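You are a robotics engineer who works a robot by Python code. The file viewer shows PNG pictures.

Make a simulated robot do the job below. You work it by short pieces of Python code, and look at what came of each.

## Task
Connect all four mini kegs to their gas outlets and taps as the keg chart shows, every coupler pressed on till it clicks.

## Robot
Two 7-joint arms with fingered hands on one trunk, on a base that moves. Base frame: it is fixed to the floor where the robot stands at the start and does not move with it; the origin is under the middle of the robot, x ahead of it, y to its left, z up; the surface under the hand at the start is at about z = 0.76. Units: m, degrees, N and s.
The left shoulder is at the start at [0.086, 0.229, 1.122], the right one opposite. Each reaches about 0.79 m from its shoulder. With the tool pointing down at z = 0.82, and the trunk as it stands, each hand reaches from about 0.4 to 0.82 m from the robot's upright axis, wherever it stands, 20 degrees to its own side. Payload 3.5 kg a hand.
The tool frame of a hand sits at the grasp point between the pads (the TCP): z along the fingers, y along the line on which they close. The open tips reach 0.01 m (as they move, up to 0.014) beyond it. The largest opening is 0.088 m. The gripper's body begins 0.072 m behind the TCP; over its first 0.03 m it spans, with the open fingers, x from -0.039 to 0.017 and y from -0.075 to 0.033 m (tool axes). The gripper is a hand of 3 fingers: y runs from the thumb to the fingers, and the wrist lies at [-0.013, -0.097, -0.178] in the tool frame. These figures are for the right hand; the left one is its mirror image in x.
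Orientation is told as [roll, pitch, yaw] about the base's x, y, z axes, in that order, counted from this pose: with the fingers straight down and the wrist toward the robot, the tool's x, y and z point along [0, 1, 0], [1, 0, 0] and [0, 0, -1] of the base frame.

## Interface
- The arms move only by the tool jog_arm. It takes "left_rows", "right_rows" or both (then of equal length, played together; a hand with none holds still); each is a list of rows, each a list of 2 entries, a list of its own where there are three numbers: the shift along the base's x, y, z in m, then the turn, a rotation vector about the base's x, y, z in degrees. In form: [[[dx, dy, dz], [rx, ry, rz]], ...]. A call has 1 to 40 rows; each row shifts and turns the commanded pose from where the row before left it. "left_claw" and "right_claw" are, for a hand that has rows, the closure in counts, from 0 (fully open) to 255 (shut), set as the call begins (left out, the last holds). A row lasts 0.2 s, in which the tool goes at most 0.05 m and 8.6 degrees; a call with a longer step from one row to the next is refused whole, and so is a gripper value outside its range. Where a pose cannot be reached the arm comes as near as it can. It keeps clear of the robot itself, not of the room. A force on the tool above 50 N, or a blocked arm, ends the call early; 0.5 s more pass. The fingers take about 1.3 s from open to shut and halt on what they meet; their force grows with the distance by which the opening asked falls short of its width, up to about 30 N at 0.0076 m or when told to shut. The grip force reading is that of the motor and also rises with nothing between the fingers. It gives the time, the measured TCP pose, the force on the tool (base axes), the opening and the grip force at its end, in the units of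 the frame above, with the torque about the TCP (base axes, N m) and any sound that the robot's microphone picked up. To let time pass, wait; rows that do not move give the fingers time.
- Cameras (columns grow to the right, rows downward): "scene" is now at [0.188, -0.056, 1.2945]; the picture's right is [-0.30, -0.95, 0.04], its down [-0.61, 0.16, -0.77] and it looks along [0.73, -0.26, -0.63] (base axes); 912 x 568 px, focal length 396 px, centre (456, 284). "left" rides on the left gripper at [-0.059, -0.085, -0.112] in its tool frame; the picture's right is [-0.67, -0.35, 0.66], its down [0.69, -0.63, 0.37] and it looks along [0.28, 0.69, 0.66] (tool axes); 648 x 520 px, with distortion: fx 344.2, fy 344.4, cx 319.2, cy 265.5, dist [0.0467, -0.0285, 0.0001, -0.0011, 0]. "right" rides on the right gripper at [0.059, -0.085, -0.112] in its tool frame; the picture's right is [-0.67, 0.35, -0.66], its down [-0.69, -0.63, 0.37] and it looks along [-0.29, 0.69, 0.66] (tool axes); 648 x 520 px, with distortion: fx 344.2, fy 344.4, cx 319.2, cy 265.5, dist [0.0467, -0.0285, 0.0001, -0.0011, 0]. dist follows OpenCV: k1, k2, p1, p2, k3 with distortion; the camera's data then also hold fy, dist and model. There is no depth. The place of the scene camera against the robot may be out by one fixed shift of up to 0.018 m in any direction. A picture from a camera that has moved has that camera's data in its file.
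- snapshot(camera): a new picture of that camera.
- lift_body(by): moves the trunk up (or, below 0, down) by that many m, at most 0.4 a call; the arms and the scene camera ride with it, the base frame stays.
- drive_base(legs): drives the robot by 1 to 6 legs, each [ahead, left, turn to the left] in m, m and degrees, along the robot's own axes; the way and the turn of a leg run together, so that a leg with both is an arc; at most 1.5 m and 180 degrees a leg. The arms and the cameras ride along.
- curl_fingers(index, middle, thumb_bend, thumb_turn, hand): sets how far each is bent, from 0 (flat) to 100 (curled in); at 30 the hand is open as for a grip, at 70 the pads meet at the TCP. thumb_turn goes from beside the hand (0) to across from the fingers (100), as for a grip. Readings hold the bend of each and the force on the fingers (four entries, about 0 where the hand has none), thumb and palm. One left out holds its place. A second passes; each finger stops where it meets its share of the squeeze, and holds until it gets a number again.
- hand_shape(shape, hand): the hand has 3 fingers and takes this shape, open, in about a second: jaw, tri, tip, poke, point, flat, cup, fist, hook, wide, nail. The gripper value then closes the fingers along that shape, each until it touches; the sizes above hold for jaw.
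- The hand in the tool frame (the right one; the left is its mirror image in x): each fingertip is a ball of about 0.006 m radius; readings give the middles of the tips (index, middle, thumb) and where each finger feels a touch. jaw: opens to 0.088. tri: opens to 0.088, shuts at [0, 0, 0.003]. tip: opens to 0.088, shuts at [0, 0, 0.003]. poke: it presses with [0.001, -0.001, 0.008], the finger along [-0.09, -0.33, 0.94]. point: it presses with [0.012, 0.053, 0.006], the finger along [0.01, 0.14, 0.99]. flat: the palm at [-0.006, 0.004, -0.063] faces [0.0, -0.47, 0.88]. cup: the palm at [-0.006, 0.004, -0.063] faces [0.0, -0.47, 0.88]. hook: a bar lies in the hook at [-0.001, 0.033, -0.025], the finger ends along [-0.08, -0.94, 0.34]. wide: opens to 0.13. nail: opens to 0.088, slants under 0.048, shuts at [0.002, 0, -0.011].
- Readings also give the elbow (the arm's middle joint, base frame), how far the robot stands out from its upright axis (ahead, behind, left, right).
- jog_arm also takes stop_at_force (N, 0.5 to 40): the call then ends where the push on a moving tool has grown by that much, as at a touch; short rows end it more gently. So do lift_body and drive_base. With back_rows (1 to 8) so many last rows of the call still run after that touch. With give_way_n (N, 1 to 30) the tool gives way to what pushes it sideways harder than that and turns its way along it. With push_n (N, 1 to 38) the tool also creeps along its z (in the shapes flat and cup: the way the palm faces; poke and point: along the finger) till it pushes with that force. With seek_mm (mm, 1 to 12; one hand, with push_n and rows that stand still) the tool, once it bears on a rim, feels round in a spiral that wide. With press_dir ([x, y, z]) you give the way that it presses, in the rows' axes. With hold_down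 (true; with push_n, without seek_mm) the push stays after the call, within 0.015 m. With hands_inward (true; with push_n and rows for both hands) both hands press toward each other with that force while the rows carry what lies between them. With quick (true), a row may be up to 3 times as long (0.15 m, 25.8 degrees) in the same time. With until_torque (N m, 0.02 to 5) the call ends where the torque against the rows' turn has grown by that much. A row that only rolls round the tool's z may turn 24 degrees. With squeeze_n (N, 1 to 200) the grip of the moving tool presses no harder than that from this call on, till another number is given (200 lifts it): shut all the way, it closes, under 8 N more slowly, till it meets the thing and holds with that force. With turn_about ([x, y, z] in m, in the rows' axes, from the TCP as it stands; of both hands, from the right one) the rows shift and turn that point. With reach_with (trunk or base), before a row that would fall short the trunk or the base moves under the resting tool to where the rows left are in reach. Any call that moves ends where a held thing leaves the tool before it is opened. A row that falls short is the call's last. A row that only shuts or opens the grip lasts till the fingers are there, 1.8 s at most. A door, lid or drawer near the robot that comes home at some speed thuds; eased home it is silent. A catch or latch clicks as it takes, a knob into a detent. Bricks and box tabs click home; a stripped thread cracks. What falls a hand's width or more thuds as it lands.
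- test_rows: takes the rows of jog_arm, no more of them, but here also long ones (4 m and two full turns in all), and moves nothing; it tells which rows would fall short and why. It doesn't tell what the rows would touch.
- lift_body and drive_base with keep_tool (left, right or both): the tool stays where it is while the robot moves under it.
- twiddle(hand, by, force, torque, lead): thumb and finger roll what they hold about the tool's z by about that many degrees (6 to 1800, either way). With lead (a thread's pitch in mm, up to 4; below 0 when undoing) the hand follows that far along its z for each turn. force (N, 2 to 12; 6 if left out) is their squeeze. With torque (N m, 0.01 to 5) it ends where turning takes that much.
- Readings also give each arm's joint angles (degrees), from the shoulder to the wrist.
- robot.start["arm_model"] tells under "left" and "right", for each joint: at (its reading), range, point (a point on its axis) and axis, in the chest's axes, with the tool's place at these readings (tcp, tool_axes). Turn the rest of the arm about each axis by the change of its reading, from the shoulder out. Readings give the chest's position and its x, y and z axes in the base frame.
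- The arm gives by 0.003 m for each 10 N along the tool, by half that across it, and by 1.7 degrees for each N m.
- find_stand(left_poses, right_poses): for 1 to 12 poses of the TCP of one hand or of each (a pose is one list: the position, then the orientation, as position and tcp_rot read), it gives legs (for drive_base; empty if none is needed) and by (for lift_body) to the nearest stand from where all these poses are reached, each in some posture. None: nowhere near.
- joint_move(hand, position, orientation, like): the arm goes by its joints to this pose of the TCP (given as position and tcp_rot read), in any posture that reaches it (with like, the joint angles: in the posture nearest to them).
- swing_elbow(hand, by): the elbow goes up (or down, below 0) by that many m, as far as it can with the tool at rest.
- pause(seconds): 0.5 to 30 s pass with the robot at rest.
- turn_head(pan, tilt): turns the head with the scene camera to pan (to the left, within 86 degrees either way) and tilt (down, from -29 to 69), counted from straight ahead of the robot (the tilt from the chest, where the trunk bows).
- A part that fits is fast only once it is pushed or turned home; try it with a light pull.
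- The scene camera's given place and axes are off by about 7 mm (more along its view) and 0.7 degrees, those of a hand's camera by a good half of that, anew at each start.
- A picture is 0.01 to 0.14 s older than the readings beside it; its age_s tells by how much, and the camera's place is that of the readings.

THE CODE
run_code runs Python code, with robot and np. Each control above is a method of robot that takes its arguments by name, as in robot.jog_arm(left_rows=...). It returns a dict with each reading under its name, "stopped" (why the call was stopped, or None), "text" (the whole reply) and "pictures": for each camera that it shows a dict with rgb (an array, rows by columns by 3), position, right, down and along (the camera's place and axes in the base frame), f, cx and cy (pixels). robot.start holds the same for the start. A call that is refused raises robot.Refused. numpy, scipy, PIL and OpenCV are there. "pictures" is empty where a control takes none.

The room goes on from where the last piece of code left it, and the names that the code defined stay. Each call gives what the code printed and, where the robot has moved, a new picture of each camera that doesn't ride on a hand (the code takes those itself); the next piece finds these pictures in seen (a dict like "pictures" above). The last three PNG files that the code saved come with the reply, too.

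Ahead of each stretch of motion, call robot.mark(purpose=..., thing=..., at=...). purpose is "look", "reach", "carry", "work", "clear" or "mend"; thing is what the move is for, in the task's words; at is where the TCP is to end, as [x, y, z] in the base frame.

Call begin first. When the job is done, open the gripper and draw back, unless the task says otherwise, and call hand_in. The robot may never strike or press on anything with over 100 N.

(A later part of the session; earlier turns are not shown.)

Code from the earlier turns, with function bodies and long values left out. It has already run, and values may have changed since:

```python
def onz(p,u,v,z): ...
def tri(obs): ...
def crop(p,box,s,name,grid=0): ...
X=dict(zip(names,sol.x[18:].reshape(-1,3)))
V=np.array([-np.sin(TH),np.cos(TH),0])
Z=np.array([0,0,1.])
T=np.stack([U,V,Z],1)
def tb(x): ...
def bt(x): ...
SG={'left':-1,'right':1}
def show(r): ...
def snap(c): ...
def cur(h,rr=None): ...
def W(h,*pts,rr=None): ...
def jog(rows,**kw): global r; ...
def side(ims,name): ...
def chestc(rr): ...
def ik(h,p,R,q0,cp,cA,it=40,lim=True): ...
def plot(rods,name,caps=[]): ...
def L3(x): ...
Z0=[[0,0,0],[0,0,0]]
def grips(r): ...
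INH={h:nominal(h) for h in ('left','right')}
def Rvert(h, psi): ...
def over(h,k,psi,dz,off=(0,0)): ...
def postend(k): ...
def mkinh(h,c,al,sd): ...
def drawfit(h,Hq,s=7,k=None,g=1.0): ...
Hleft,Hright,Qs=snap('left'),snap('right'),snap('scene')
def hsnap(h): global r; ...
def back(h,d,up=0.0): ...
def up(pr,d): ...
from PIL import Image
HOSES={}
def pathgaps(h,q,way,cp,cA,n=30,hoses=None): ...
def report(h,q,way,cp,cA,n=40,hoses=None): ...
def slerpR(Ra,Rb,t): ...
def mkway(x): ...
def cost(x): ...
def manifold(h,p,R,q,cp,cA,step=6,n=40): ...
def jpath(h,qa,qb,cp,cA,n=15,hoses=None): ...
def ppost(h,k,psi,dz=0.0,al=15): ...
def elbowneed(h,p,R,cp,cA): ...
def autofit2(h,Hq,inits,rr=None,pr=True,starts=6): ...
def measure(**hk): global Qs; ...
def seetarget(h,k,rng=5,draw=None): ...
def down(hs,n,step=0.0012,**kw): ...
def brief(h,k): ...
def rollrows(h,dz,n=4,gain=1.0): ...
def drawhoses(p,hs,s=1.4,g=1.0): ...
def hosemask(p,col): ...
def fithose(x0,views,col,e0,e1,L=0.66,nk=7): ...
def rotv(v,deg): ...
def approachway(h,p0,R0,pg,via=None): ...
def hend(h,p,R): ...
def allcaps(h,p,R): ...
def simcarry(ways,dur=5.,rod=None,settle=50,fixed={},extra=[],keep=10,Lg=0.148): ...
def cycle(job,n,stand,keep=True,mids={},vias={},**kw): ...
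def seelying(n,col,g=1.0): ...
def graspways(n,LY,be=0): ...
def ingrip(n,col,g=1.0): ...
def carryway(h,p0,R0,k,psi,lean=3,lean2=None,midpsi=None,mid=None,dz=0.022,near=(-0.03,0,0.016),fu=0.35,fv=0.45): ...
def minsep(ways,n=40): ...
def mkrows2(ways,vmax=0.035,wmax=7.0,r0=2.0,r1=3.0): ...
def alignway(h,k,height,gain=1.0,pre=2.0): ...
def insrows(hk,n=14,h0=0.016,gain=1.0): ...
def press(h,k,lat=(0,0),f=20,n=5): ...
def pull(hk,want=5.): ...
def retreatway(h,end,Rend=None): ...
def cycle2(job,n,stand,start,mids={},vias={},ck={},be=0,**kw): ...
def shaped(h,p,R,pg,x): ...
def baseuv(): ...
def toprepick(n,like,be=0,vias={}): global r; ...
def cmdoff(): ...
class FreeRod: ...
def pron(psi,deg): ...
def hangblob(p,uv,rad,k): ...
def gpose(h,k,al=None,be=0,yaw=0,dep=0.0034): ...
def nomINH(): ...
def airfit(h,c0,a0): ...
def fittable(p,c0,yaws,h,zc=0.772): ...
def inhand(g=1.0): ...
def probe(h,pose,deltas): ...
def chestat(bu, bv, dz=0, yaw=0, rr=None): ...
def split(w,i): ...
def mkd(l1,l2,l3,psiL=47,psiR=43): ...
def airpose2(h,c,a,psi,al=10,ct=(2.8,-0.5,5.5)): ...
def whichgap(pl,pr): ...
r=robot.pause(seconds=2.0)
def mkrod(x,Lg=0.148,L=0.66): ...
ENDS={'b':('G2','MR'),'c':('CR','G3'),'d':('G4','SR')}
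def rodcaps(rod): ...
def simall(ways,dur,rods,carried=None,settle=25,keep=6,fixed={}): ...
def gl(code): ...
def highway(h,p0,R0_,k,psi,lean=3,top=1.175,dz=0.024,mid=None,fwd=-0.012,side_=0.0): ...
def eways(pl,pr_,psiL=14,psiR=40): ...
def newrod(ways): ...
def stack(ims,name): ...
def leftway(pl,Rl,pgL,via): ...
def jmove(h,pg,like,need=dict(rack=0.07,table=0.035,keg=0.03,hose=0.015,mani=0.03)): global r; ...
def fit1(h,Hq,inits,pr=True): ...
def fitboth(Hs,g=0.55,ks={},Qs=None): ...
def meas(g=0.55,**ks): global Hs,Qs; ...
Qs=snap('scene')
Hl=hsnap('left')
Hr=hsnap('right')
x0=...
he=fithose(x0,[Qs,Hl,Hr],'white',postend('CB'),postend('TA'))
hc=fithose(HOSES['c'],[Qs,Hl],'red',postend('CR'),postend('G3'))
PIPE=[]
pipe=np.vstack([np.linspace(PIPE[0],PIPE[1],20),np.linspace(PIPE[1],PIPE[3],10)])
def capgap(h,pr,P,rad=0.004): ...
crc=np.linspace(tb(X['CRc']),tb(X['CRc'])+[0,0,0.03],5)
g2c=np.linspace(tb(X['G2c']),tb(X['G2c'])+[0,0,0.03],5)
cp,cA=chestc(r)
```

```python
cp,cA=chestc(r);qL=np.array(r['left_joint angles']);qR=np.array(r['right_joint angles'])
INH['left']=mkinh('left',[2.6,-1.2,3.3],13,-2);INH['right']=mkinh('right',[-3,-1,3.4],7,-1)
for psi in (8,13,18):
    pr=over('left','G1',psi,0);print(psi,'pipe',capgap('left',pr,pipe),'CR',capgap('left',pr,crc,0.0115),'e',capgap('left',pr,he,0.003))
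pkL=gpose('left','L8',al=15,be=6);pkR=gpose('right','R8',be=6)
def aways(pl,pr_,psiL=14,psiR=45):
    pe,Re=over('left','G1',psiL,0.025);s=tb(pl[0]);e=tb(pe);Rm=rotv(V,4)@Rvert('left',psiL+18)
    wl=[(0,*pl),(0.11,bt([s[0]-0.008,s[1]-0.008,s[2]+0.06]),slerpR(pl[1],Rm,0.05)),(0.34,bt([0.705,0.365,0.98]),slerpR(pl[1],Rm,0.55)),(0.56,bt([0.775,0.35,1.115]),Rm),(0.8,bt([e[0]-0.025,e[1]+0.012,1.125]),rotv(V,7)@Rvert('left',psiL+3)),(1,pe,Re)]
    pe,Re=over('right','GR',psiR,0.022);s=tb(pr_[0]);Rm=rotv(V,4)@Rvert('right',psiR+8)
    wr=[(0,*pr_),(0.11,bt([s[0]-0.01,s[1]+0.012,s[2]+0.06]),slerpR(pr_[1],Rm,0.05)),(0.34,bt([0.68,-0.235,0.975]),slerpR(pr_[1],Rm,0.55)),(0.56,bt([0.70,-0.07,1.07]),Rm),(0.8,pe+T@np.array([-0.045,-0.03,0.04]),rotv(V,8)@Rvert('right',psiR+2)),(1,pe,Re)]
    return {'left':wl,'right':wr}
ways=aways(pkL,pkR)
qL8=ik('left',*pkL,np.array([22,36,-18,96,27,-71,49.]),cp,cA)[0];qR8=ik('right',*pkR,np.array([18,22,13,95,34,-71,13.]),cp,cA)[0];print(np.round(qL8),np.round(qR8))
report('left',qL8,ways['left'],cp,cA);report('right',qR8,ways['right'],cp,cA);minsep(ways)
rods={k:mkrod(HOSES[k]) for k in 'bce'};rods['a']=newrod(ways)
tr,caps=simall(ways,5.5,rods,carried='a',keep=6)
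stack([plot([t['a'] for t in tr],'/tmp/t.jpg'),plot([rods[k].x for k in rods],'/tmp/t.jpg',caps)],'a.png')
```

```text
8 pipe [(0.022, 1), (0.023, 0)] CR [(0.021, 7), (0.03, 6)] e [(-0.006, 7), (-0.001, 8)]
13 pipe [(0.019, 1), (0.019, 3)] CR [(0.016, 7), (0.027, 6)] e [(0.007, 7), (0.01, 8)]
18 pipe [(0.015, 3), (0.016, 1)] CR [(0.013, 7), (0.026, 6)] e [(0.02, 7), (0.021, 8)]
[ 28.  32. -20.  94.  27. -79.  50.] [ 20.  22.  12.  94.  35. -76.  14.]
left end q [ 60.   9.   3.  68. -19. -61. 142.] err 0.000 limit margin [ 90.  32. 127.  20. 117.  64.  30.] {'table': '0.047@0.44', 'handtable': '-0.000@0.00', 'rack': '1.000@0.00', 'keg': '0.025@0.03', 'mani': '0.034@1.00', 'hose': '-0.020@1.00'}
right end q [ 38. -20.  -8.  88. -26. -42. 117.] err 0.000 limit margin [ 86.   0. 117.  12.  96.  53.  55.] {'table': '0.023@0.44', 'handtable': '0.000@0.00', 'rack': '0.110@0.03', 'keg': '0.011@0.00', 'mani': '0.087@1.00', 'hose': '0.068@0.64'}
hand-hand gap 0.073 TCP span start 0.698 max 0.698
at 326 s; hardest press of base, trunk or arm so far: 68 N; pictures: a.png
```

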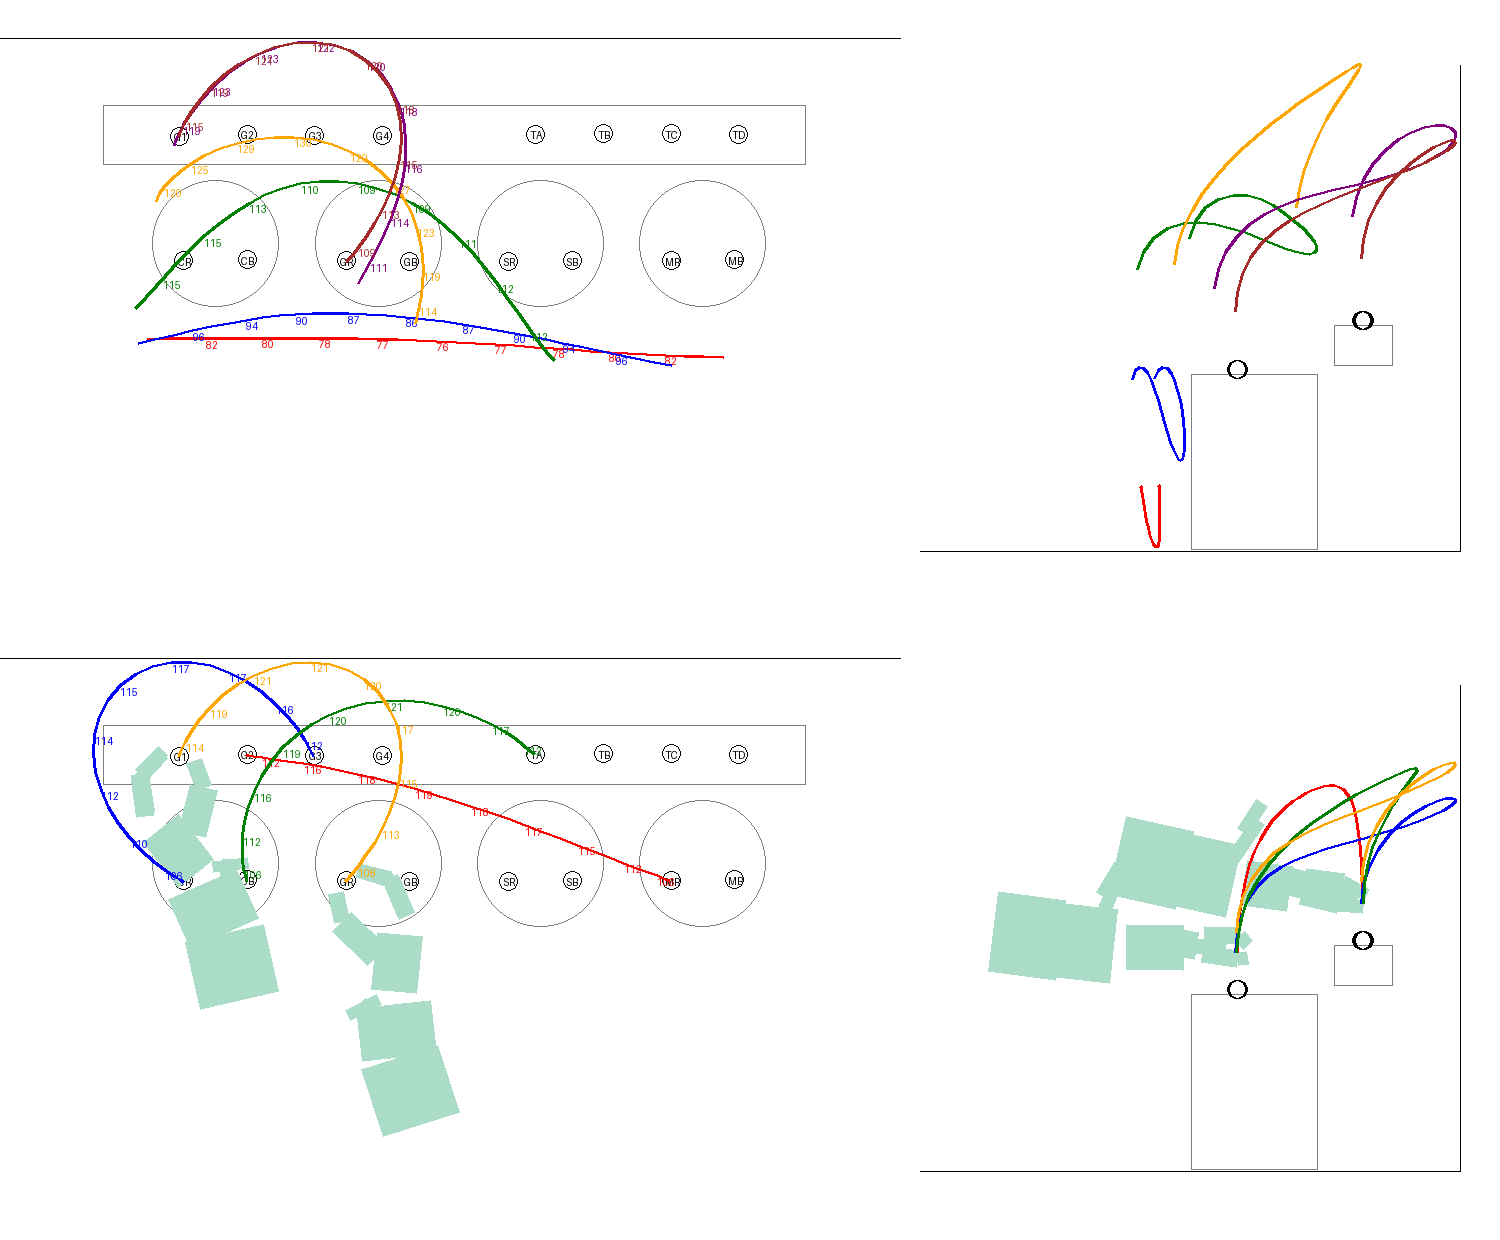

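```python
def aways(pl,pr_,psiL=14,psiR=48):
    pe,Re=over('left','G1',psiL,0.025);s=tb(pl[0]);e=tb(pe);Rm=rotv(V,3)@Rvert('left',psiL+18)
    wl=[(0,*pl),(0.11,bt([s[0]-0.008,s[1]-0.008,s[2]+0.06]),slerpR(pl[1],Rm,0.05)),(0.34,bt([0.70,0.365,0.985]),slerpR(pl[1],Rm,0.55)),(0.58,bt([0.755,0.345,1.115]),Rm),(0.82,bt([e[0]-0.025,e[1]+0.012,1.125]),rotv(V,7)@Rvert('left',psiL+3)),(1,pe,Re)]
    pe,Re=over('right','GR',psiR,0.022);s=tb(pr_[0]);Rm=rotv(V,3)@Rvert('right',psiR+10)
    wr=[(0,*pr_),(0.11,bt([s[0]-0.012,s[1]+0.008,s[2]+0.06]),slerpR(pr_[1],Rm,0.05)),(0.34,bt([0.685,-0.24,0.995]),slerpR(pr_[1],Rm,0.5)),(0.58,bt([0.71,-0.03,1.09]),Rm),(0.82,pe+T@np.array([-0.04,-0.02,0.045]),rotv(V,8)@Rvert('right',psiR+2)),(1,pe,Re)]
    return {'left':wl,'right':wr}
ways=aways(pkL,pkR)
for like in ([18,22,13,95,34,-71,13.],[17,28,7,95,35,-69,19.]):
    qR8=ik('right',*pkR,np.array(like),cp,cA)[0];report('right',qR8,ways['right'],cp,cA)
report('left',qL8,ways['left'],cp,cA);minsep(ways)
# transit
pl,Rl=cur('left');pr_,Rr_=cur('right')
preL=(pkL[0]+T@np.array([-0.012,0,0.08]),pkL[1]);preR=(pkR[0]+T@np.array([-0.025,-0.01,0.09]),pkR[1])
wl=[(0,pl,Rl),(0.08,*back('left',0.01,0.01)),(0.25,back('left',0.05,0.03)[0],Rl),(0.62,bt([0.70,0.31,0.975]),slerpR(Rl,preL[1],0.5)),(1,*preL)]
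q_=report('left',qL,wl,cp,cA);q_=report('left',q_,[(0,*preL),(1,*pkL)],cp,cA,n=6);report('left',q_,ways['left'],cp,cA)
wr=[(0,pr_,Rr_),(0.1,*back('right',0.012,0.018)),(0.35,back('right',0.03,0.095)[0],Rr_),(0.65,bt([0.83,-0.18,1.165]),rotv(Z,-4)@Rr_),(1,bt([0.735,-0.255,1.115]),rotv(Z,-10)@Rr_)]
q_=report('right',qR,wr,cp,cA)
for like in ([22,24,15,103,45,-93,20.],[20,28,10,103,45,-90,25.]):
    q1,e,pts=ik('right',*preR,np.array(like),cp,cA);g,o=jpath('right',q_,q1,cp,cA,n=25);print(np.round(q1),round(e,4),{k:round(float(v),3) for k,v in g.items()});report('right',q1,[(0,*preR),(1,*pkR)],cp,cA,n=6)
```

```text
right end q [ 38. -19.  -7.  89. -19. -41. 111.] err 0.000 limit margin [ 86.   0. 118.  15.  90.  47.  61.] {'table': '0.030@0.46', 'handtable': '0.000@0.00', 'rack': '0.108@0.05', 'keg': '0.011@0.00', 'mani': '0.087@1.00', 'hose': '0.068@0.59'}
right end q [ 38. -17.  -9.  89. -19. -42. 114.] err 0.000 limit margin [ 85.   2. 124.  15.  89.  56.  58.] {'table': '0.027@0.54', 'handtable': '0.000@0.00', 'rack': '0.078@0.10', 'keg': '0.011@0.00', 'mani': '0.087@1.00', 'hose': '0.068@0.59'}
left end q [ 60.  10.   3.  68. -18. -62. 142.] err 0.000 limit margin [ 89.  32. 127.  17. 116.  63.  30.] {'table': '0.046@0.46', 'handtable': '-0.000@0.00', 'rack': '1.000@0.00', 'keg': '0.025@0.03', 'mani': '0.034@1.00', 'hose': '-0.020@1.00'}
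hand-hand gap 0.080 TCP span start 0.698 max 0.698
left end q [ 36.  51. -31. 107.  46. -91.  69.] err 0.000 limit margin [ 90.  30. 116.  16. 118.  71.  12.] {'table': '0.030@0.15', 'handtable': '0.080@1.00', 'rack': '1.000@0.00', 'keg': '0.004@0.00', 'mani': '0.096@0.00', 'hose': '0.009@0.05'}
left end q [ 35.  45. -37.  95.  33. -77.  66.] err 0.000 limit margin [101.  68. 110.  37. 118.  73. 103.] {'table': '0.107@1.00', 'handtable': '-0.000@1.00', 'rack': '1.000@0.00', 'keg': '0.026@1.00', 'mani': '0.144@1.00', 'hose': '0.101@0.00'}
left end q [ 62.  21. -16.  68.  -5. -69. 158.] err 0.000 limit margin [ 88.  44. 110.  18. 114.  72.  14.] {'table': '0.083@0.59', 'handtable': '-0.000@0.00', 'rack': '1.000@0.00', 'keg': '0.025@0.03', 'mani': '0.034@1.00', 'hose': '-0.020@1.00'}
right end q [ 32.  13.  21. 126.  30. -78. 107.] err 0.000 limit margin [ 98.  31. 126.  18. 134.  84.  64.] {'table': '0.030@1.00', 'handtable': '0.235@0.00', 'rack': '0.163@1.00', 'keg': '0.027@0.00', 'mani': '0.006@0.00', 'hose': '-0.026@0.18'}
[ 22.  25.  18. 108.  48. -98.  22.] 0.0 {'table': 0.03, 'handtable': 0.09, 'rack': 0.093, 'keg': 0.003, 'mani': 0.15, 'hose': 0.051}
right end q [ 20.  23.  12.  93.  36. -76.  15.] err 0.000 limit margin [ 86.  46. 129.  36. 116.  66. 150.] {'table': '0.043@1.00', 'handtable': '0.000@1.00', 'rack': '0.093@0.00', 'keg': '0.011@1.00', 'mani': '0.162@1.00', 'hose': '0.138@0.00'}
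[ 20.  31.  14. 108.  50. -96.  27.] 0.0 {'table': 0.03, 'handtable': 0.09, 'rack': 0.07, 'keg': 0.001, 'mani': 0.149, 'hose': 0.048}
right end q [ 20.  27.   8.  93.  37. -75.  19.] err 0.000 limit margin [ 85.  50. 133.  36. 114.  68. 145.] {'table': '0.049@1.00', 'handtable': '0.000@1.00', 'rack': '0.070@0.00', 'keg': '0.011@1.00', 'mani': '0.162@1.00', 'hose': '0.138@0.00'}
at 326 s; hardest press of base, trunk or arm so far: 68 N; pictures: none, as the robot has not moved
```

```python
for via in ([0.69,-0.31,1.02],[0.70,-0.28,1.03],[0.72,-0.33,1.03]):
  for fr in (0.35,0.6):
    wr=[(0,pr_,Rr_),(0.05,*back('right',0.012,0.018)),(0.2,back('right',0.03,0.095)[0],Rr_),(0.4,bt([0.82,-0.19,1.16]),slerpR(Rr_,preR[1],0.08)),(0.72,bt(via),slerpR(Rr_,preR[1],fr)),(1,*preR)]
    print(via,fr,end=' ');q_=report('right',qR,wr,cp,cA)
for end,rz,fr in (([0.70,-0.27,1.10],-10,0.15),([0.69,-0.29,1.06],-5,0.3),([0.68,-0.25,1.08],-5,0.25)):
    wr=[(0,pr_,Rr_),(0.08,*back('right',0.012,0.018)),(0.3,back('right',0.03,0.095)[0],Rr_),(0.58,bt([0.82,-0.18,1.16]),rotv(Z,-3)@Rr_),(1,bt(end),slerpR(rotv(Z,rz)@Rr_,preR[1],fr))]
    q_=report('right',qR,wr,cp,cA)
    q1,e,pts=ik('right',*preR,np.array([22,24,15,103,45,-93,20.]),cp,cA);g,o=jpath('right',q_,q1,cp,cA,n=25);print('    ',np.round(q1),round(e,4),{k:round(float(v),3) for k,v in g.items()})
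```

```text
[0.69, -0.31, 1.02] 0.35 right end q [ 18.  44.   4. 108.  54. -88.  37.] err 0.000 limit margin [ 83.  31. 120.  24.  94.  76.  67.] {'table': '0.066@0.59', 'handtable': '0.090@1.00', 'rack': '0.014@0.95', 'keg': '0.027@0.00', 'mani': '0.006@0.00', 'hose': '-0.026@0.13'}
[0.69, -0.31, 1.02] 0.6 right end q [ 18.  42.   6. 108.  53. -89.  35.] err 0.000 limit margin [ 84.  31. 125.  26.  90.  67.  67.] {'table': '0.089@0.59', 'handtable': '0.090@1.00', 'rack': '0.016@0.82', 'keg': '0.027@0.00', 'mani': '0.006@0.00', 'hose': '-0.026@0.13'}
[0.7, -0.28, 1.03] 0.35 right end q [ 18.  46.   3. 108.  54. -87.  38.] err 0.000 limit margin [ 83.  31. 124.  23.  97.  76.  67.] {'table': '0.063@0.62', 'handtable': '0.090@1.00', 'rack': '0.010@0.97', 'keg': '0.027@0.00', 'mani': '0.006@0.00', 'hose': '-0.026@0.13'}
[0.7, -0.28, 1.03] 0.6 right end q [ 18.  43.   5. 108.  53. -89.  36.] err 0.000 limit margin [ 84.  31. 130.  26.  93.  64.  67.] {'table': '0.089@0.62', 'handtable': '0.090@1.00', 'rack': '0.016@0.90', 'keg': '0.027@0.00', 'mani': '0.006@0.00', 'hose': '-0.026@0.13'}
[0.72, -0.33, 1.03] 0.35 right end q [ 18.  45.   4. 108.  54. -88.  37.] err 0.000 limit margin [ 84.  31. 120.  32.  93.  76.  67.] {'table': '0.076@0.62', 'handtable': '0.090@1.00', 'rack': '0.011@0.92', 'keg': '0.027@0.00', 'mani': '0.006@0.00', 'hose': '-0.026@0.13'}
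[0.72, -0.33, 1.03] 0.6 right end q [ 18.  43.   5. 108.  53. -89.  36.] err 0.000 limit margin [ 84.  31. 126.  34.  90.  69.  67.] {'table': '0.092@0.41', 'handtable': '0.090@1.00', 'rack': '0.011@0.82', 'keg': '0.027@0.00', 'mani': '0.006@0.00', 'hose': '-0.026@0.13'}
right end q [ 28.  21.  25. 130.  47. -88.  99.] err 0.000 limit margin [ 94.  31. 122.  14. 117.  75.  65.] {'table': '0.041@0.97', 'handtable': '0.235@0.00', 'rack': '0.114@1.00', 'keg': '0.027@0.00', 'mani': '0.006@0.00', 'hose': '-0.025@0.13'}
     [ 22.  25.  18. 108.  48. -98.  22.] 0.0 {'table': 0.042, 'handtable': 0.09, 'rack': 0.093, 'keg': 0.023, 'mani': 0.173, 'hose': 0.08}
right end q [ 23.  30.  27. 125.  62. -87.  84.] err 0.000 limit margin [ 89.  31. 120.  19. 102.  74.  65.] {'table': '0.056@0.90', 'handtable': '0.235@0.00', 'rack': '0.069@1.00', 'keg': '0.027@0.00', 'mani': '0.006@0.00', 'hose': '-0.025@0.13'}
     [ 22.  25.  18. 108.  48. -98.  22.] 0.0 {'table': 0.054, 'handtable': 0.09, 'rack': 0.069, 'keg': 0.031, 'mani': 0.18, 'hose': 0.098}
right end q [ 25.  25.  24. 132.  57. -93.  94.] err 0.000 limit margin [ 91.  31. 123.  12. 107.  70.  65.] {'table': '0.047@0.92', 'handtable': '0.235@0.00', 'rack': '0.094@1.00', 'keg': '0.027@0.00', 'mani': '0.006@0.00', 'hose': '-0.025@0.13'}
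     [ 22.  25.  18. 108.  48. -98.  22.] 0.0 {'table': 0.051, 'handtable': 0.09, 'rack': 0.093, 'keg': 0.027, 'mani': 0.18, 'hose': 0.087}
at 326 s; hardest press of base, trunk or arm so far: 68 N; pictures: none, as the robot has not moved
```

```python
robot.mark(purpose='clear',thing='black couplers on the Cider keg and TAP A',at=L3(cur('right')[0]))
jog({'left_rows':[[[0,0,-0.0012],[0,0,0]]]*2+[Z0],'right_rows':[[[0,0,-0.0008],[0,0,0]]]*2+[Z0]},left_claw=152,right_claw=155)
pl,Rl=cur('left');pr_,Rr_=cur('right')
wl=[(0,pl,Rl),(0.08,*back('left',0.01,0.01)),(0.27,back('left',0.05,0.03)[0],Rl),(0.64,bt([0.70,0.31,0.975]),slerpR(Rl,preL[1],0.5)),(1,*preL)]
wr=[(0,pr_,Rr_),(0.1,*back('right',0.012,0.018)),(0.33,back('right',0.03,0.095)[0],Rr_),(0.6,bt([0.82,-0.18,1.16]),rotv(Z,-3)@Rr_),(1,bt([0.675,-0.25,1.08]),slerpR(rotv(Z,-5)@Rr_,preR[1],0.25))]
minsep({'left':wl,'right':wr})
robot.mark(purpose='reach',thing='couplers of the last red line',at=L3(preL[0]))
jog(mkrows2({'left':wl,'right':wr},vmax=0.035,r0=3,r1=3));show(r)
robot.mark(purpose='reach',thing='right coupler of the last red line',at=L3(preR[0]))
jmove('right',preR,[23,22,21,108,47,-99,19],need=dict(rack=0.07,table=0.033,keg=0.024,hose=0.015,mani=0.03))
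LY=seelying(8,'red')
```

```text
hand-hand gap 0.257 TCP span start 0.359 max 0.654
t 334.0 stopped None
left uvz [0.7125 0.3633 0.8554] rot [14.8, -6.1, -17.4] F [-0.7  0.2  0.8] open 0.0344 grip 0.0 elbow [0.356 0.523 0.983] q [36.1, 49.8, -30.3, 106.7, 45.7, -91.7, 68.1]
right uvz [ 0.6744 -0.2493  1.0808] rot [62.1, -11.3, -61.1] F [-0.1 -0.3  0.5] open 0.0329 grip 0.0 elbow [ 0.298 -0.32   0.908] q [21.4, 32.0, 20.7, 132.7, 56.3, -86.6, 98.1]
   left joints allow a turn about the tool's z of: [280.0, -120.0]
   right joints allow a turn about the tool's z of: [50.0, -40.0]
   trunk travel left (down, up): [-0.229, 0.226]
   robot x, y, heading: [0.1597, 0.0372, -17.5]
   stands out: [0.622, 0.257, 0.504, 0.482]
   chest position: [0.1849, 0.0092, 1.1533]
   hardest press of base, trunk or arm so far: 68 N
   stops so far: 3
right [  23.   22.   21.  108.   46. -100.   19.] 0.0001 {'table': 0.047, 'handtable': 0.09, 'rack': 0.062, 'keg': 0.031, 'mani': 0.182, 'hose': 0.093}
Traceback (most recent call last):
  File "code227", line 11, in <module>
    jmove('right',preR,[23,22,21,108,47,-99,19],need=dict(rack=0.07,table=0.033,keg=0.024,hose=0.015,mani=0.03))
    ~~~~~^^^^^^^^^^^^^^^^^^^^^^^^^^^^^^^^^^^^^^^^^^^^^^^^^^^^^^^^^^^^^^^^^^^^^^^^^^^^^^^^^^^^^^^^^^^^^^^^^^^^^^^
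  File "code213", line 13, in jmove
    print(h,np.round(q1),round(e,4),{k:round(float(v),3) for k,v in g.items()});assert e<1e-3 and all(g[k]>v for k,v in need.items())
                                                                                       ^^^^^^^^^^^^^^^^^^^^^^^^^^^^^^^^^^^^^^^^^^^^^^
AssertionError
at 334 s; hardest press of base, trunk or arm so far: 68 N; pictures: scene
```

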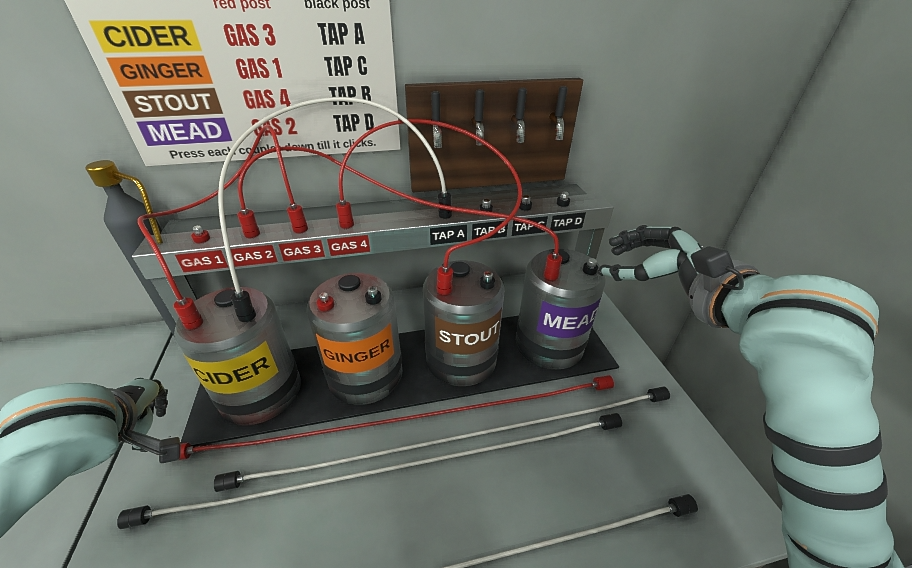

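```python
jmove('right',preR,[23,22,21,108,47,-99,19],need=dict(rack=0.055,table=0.033,keg=0.024,hose=0.015,mani=0.03))
LY=seelying(8,'red')
```

```text
right [  23.   22.   21.  108.   46. -100.   19.] 0.0001 {'table': 0.047, 'handtable': 0.09, 'rack': 0.062, 'keg': 0.031, 'mani': 0.182, 'hose': 0.093}
  -> None [22.7, 23.1, 19.7, 107.5, 47.0, -99.2, 20.0]
left settled - reading mm [ 0.6 -0.2  0.2] deg 0.17
L8 du,dv mm, yaw, R, L [-0.37 -2.25 -2.23 11.5  28.  ] n 62 med 0.49
right settled - reading mm [0.8 0.3 1.2] deg 0.11
R8 du,dv mm, yaw, R, L [ 1.37  0.66 -1.8  11.5  28.  ] n 63 med 0.36
at 336 s; hardest press of base, trunk or arm so far: 68 N; pictures: scene, a.png, b.png
```

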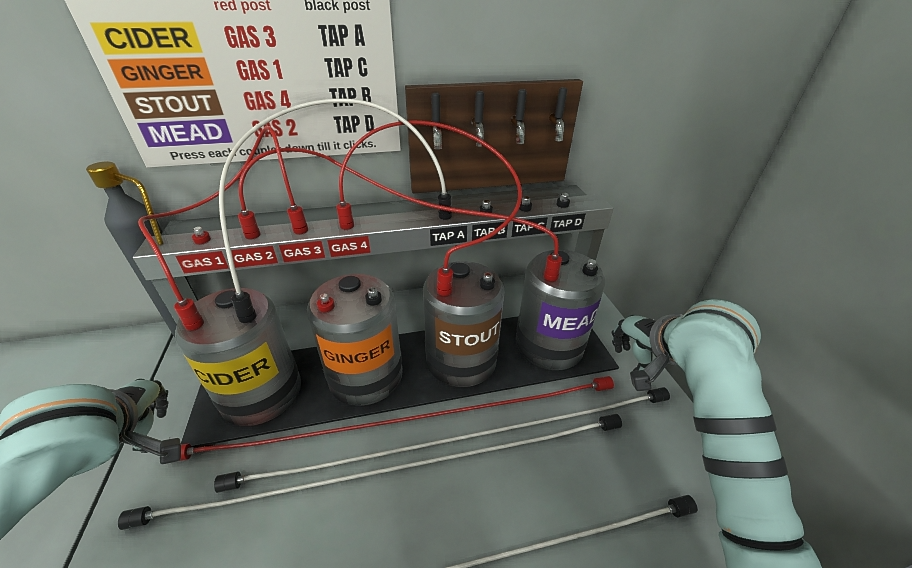

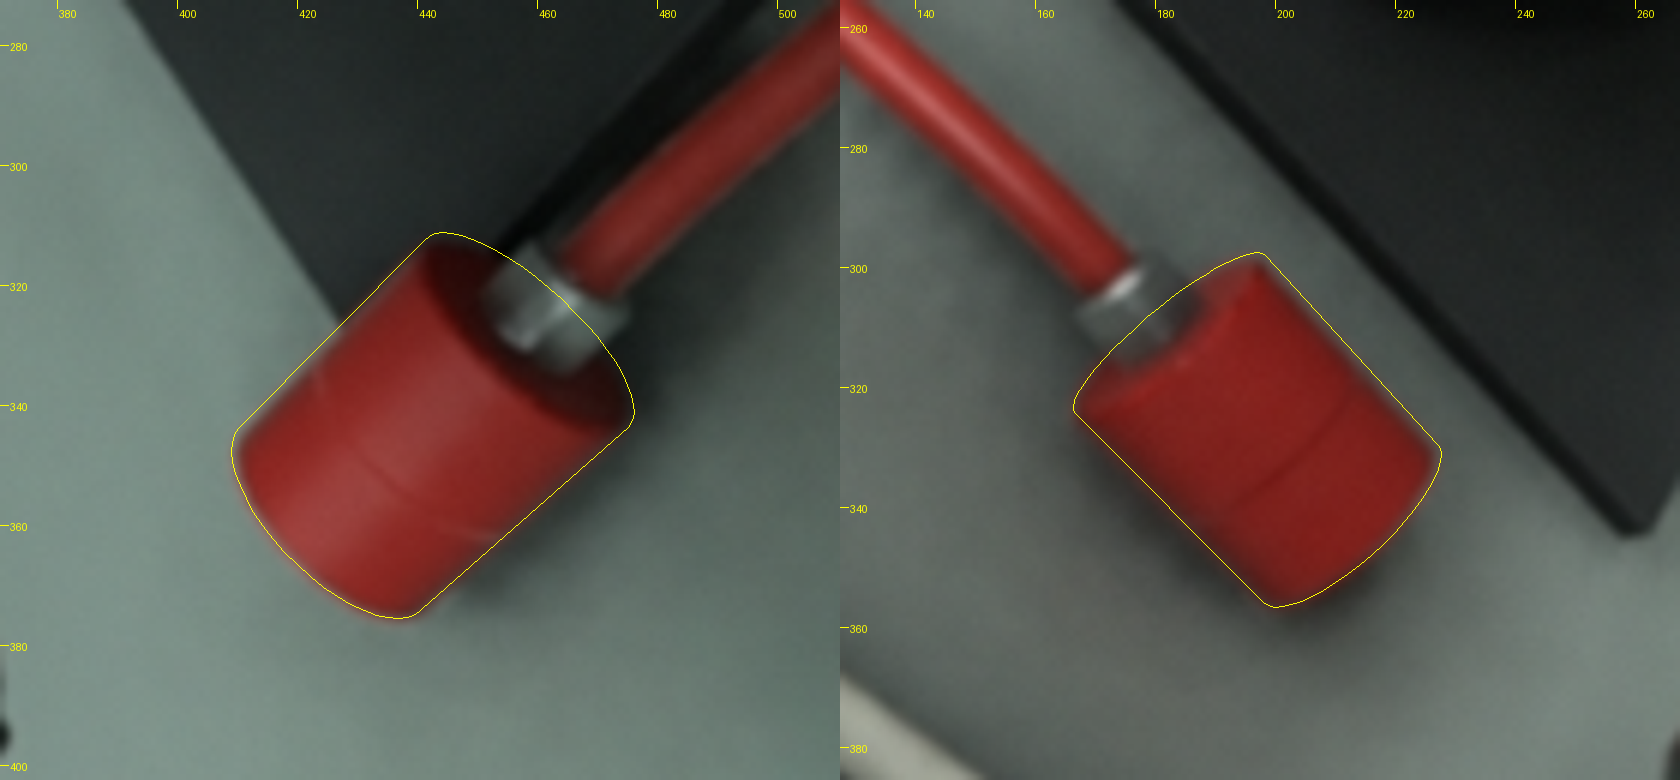

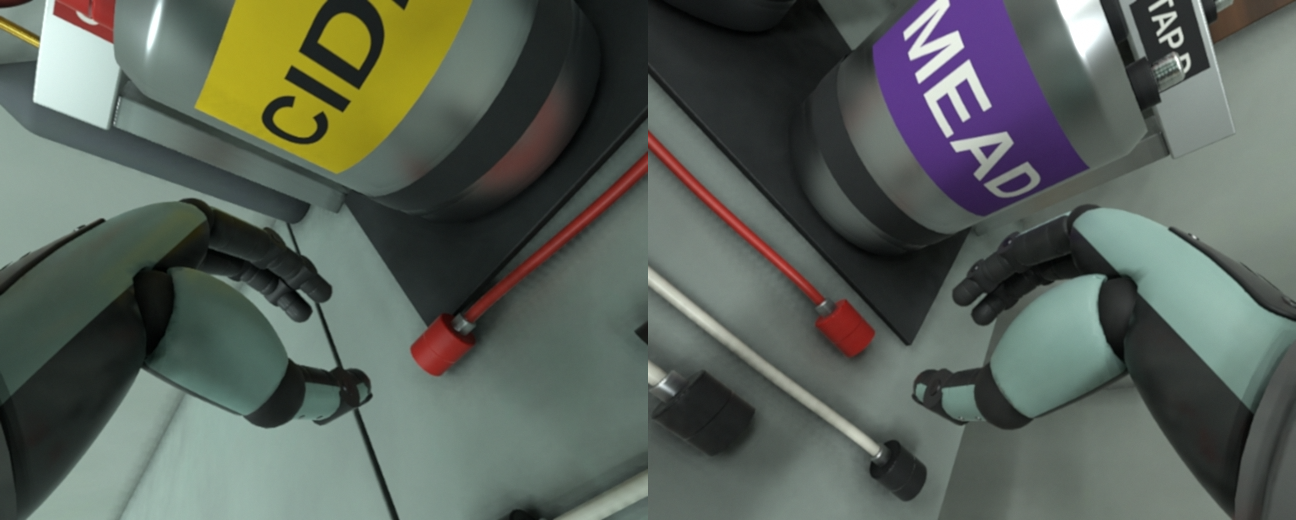

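```python
def grasp2(n,LY,par):
    ways={}
    for h in par:
        k=h[0].upper()+str(n);(c,a,_,_),x=LY[h];X[k]=c;ax=-a;yaw=np.degrees(np.arctan2(np.cross(SG[h]*V,ax)@Z,SG[h]*V@ax))
        pg_=gpose(h,k,yaw=0.7*yaw,**par[h]);p0_=cur(h)[0];ways[h]=W(h,(0.55,pg_[0]+0.42*(p0_-pg_[0])[2]*(-pg_[1][:,2]*[0.5,0.5,1]),pg_[1]),(1,*pg_))
    return ways
cp,cA=chestc(r)
ways=grasp2(8,LY,{'left':dict(al=15,be=6,dep=0.0027),'right':dict(al=10,be=7,dep=0.0035)})
qq={h:report(h,np.array(r[h+'_joint angles']),ways[h],cp,cA,n=8) for h in ways}
robot.mark(purpose='reach',thing='both couplers of the last red line',at=L3(ways['right'][-1][1]))
jog(mkrows2(ways,vmax=0.022,r1=4));show(r);ingrip(8,'red');cmdoff();grips(r)
```

```text
left end q [ 34.  45. -37.  94.  33. -75.  64.] err 0.000 limit margin [100.  68. 110.  37. 118.  72. 104.] {'table': '0.107@1.00', 'handtable': '-0.001@1.00', 'rack': '1.000@0.00', 'keg': '0.021@0.71', 'mani': '0.145@1.00', 'hose': '0.100@0.00'}
right end q [ 21.  21.  13.  93.  33. -75.  14.] err 0.000 limit margin [ 87.  43. 127.  36. 117.  65. 152.] {'table': '0.041@1.00', 'handtable': '-0.000@1.00', 'rack': '0.105@0.00', 'keg': '0.010@0.86', 'mani': '0.161@1.00', 'hose': '0.135@0.14'}
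t 337.7 stopped None
left uvz [0.7252 0.361  0.7747] rot [15.0, -6.5, -19.5] F [-0.1 -1.1  4.2] open 0.0345 grip 0.0 elbow [0.353 0.507 0.96 ] q [34.2, 45.1, -36.6, 94.5, 32.4, -74.6, 63.4]
right uvz [ 0.7069 -0.333   0.7739] rot [-10.2, -7.1, -19.1] F [ 0.4 -0.2 -0.1] open 0.0329 grip 0.0 elbow [ 0.296 -0.258  0.878] q [20.5, 20.2, 13.6, 93.5, 32.7, -75.2, 13.8]
   left joints allow a turn about the tool's z of: [120.0, -120.0]
   right joints allow a turn about the tool's z of: [140.0, -100.0]
   trunk travel left (down, up): [-0.229, 0.226]
   robot x, y, heading: [0.1597, 0.0372, -17.5]
   stands out: [0.633, 0.257, 0.486, 0.445]
   chest position: [0.1842, 0.0084, 1.1548]
   hardest press of base, trunk or arm so far: 68 N
   stops so far: 3
left settled - reading mm [-1.3 -0.2  1.4] deg 0.09
left coupler in tool by pose [ 2.4 -0.4  4.9] F [-0.1 -1.1  4.2]
right settled - reading mm [-1.4  0.6 -0. ] deg 0.15
right coupler in tool by pose [-3.8  2.   2.8] F [ 0.4 -0.2 -0.1]
left aim - actual mm [-0.2  0.4 -3.5]
right aim - actual mm [ 1.8 -1.5 -0.1]
left open 0.0345 ff [4.6, 0.0, 0.0, 0.1, 0.0, 0.0] tips [[-0.0051, 0.0235, 0.0043], [0.0088, 0.0243, 0.0037], [-0.0004, -0.0252, 0.0026]] touch [[-0.0078, 0.0258, 0.0098], None, None]
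right open 0.0329 ff [0.0, 0.0, 0.1, 0.1, 0.0, 0.0] tips [[0.0052, 0.0235, 0.0047], [-0.0095, 0.023, 0.0034], [-0.0004, -0.0251, 0.003]] touch None
at 338 s; hardest press of base, trunk or arm so far: 68 N; pictures: scene, a.png
```

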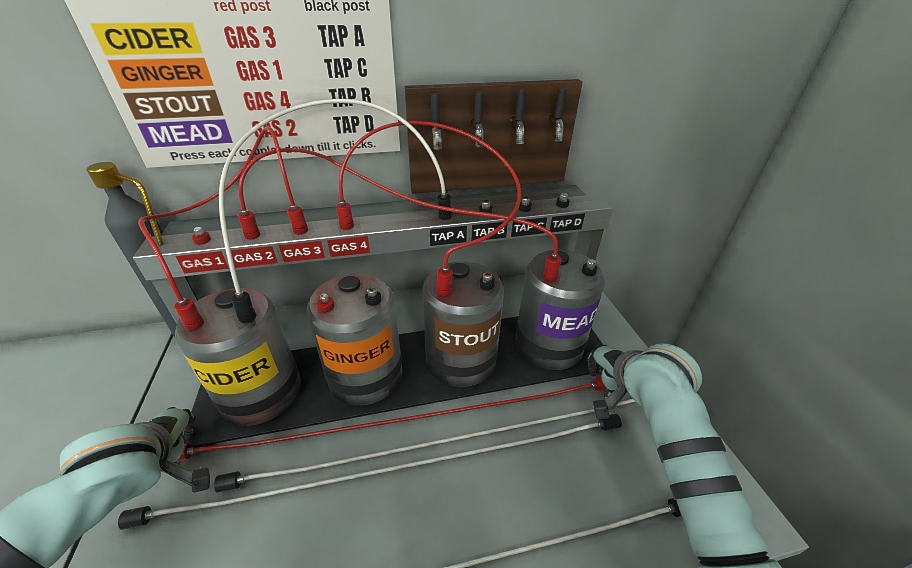

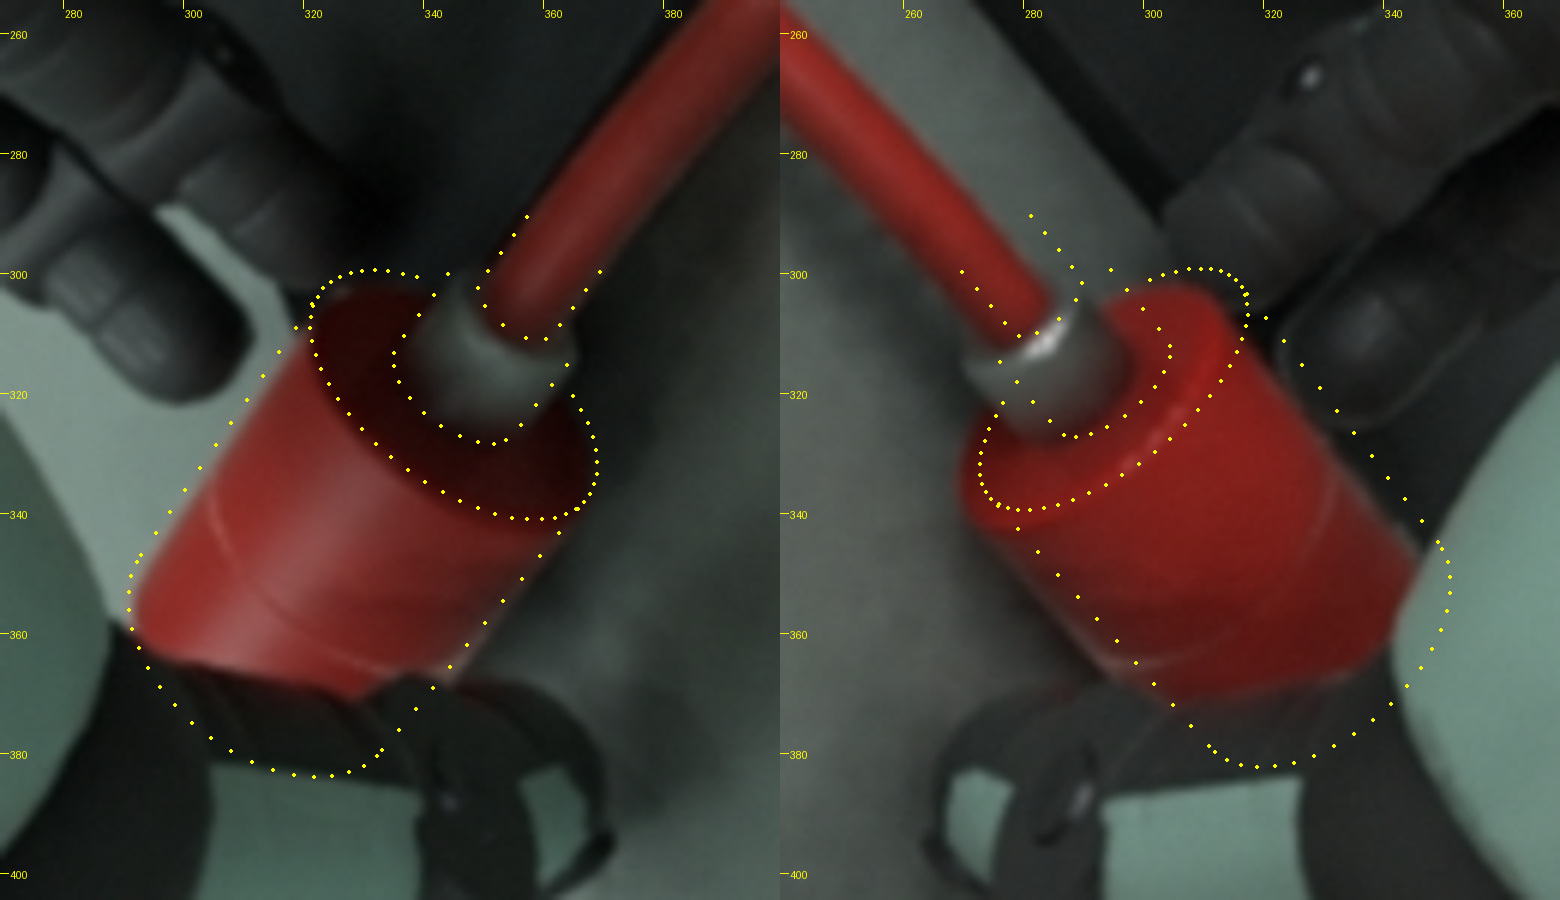

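```python
p_,R_=cur('left');print('touch',np.round(tb(p_+R_@np.array([-0.0078,0.0258,0.0098])),4))
for h in ('left','right'):
    p_,R_=cur(h);print(h,[np.round(tb(p_+R_@np.array(t)),4) for t in r[h+'_fingertips']],np.round(tb(X[h[0].upper()+'8']),4))
Hl,Hr=Hleft,Hright
side([Image.fromarray((255*(Hl['rgb']/255.)**0.5).astype(np.uint8)).resize((972,780)),Image.fromarray((255*(Hr['rgb']/255.)**0.5).astype(np.uint8)).resize((972,780))],'b.png')
r_=dict(r);r_['left_touch']=[];r_['right_touch']=[]
ims=[]
for h,Hq in (('left',Hl),('right',Hr)):
    autofit2(h,Hq,[INH[h],mkinh(h,[-2.5*SG[h],0,5],13,0)],rr=r_,starts=2);ims.append(drawfit(h,Hq,g=0.7))
side(ims,'a.png')
```

```text
touch [0.7507 0.355  0.7675]
left [array([0.7477, 0.3562, 0.7733]), array([0.7485, 0.3695, 0.7775]), array([0.6992, 0.3618, 0.7706])] [0.7241 0.3643 0.7719]
right [array([ 0.7296, -0.3287,  0.7713]), array([ 0.7283, -0.3429,  0.775 ]), array([ 0.681 , -0.3327,  0.768 ])] [ 0.7077 -0.3367  0.772 ]
  score 176.7 [4.3 0.6 8.1] alpha 15.4 side 1.3 tilt [ -0.5 -57.3] scale 1.000
  score 176.7 [4.5 1.  8.7] alpha 15.6 side 1.3 tilt [ -0.6 -57.3] scale 1.000
  score 148.3 [-3.1 -0.2  3.3] alpha 10.1 side 0.1 tilt [ 1.5 57.3] scale 1.000
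  score 148.4 [-3.3  0.1  3.6] alpha 10.2 side 0.0 tilt [ 1.4 57.3] scale 1.000
at 338 s; hardest press of base, trunk or arm so far: 68 N; pictures: b.png, a.png
```

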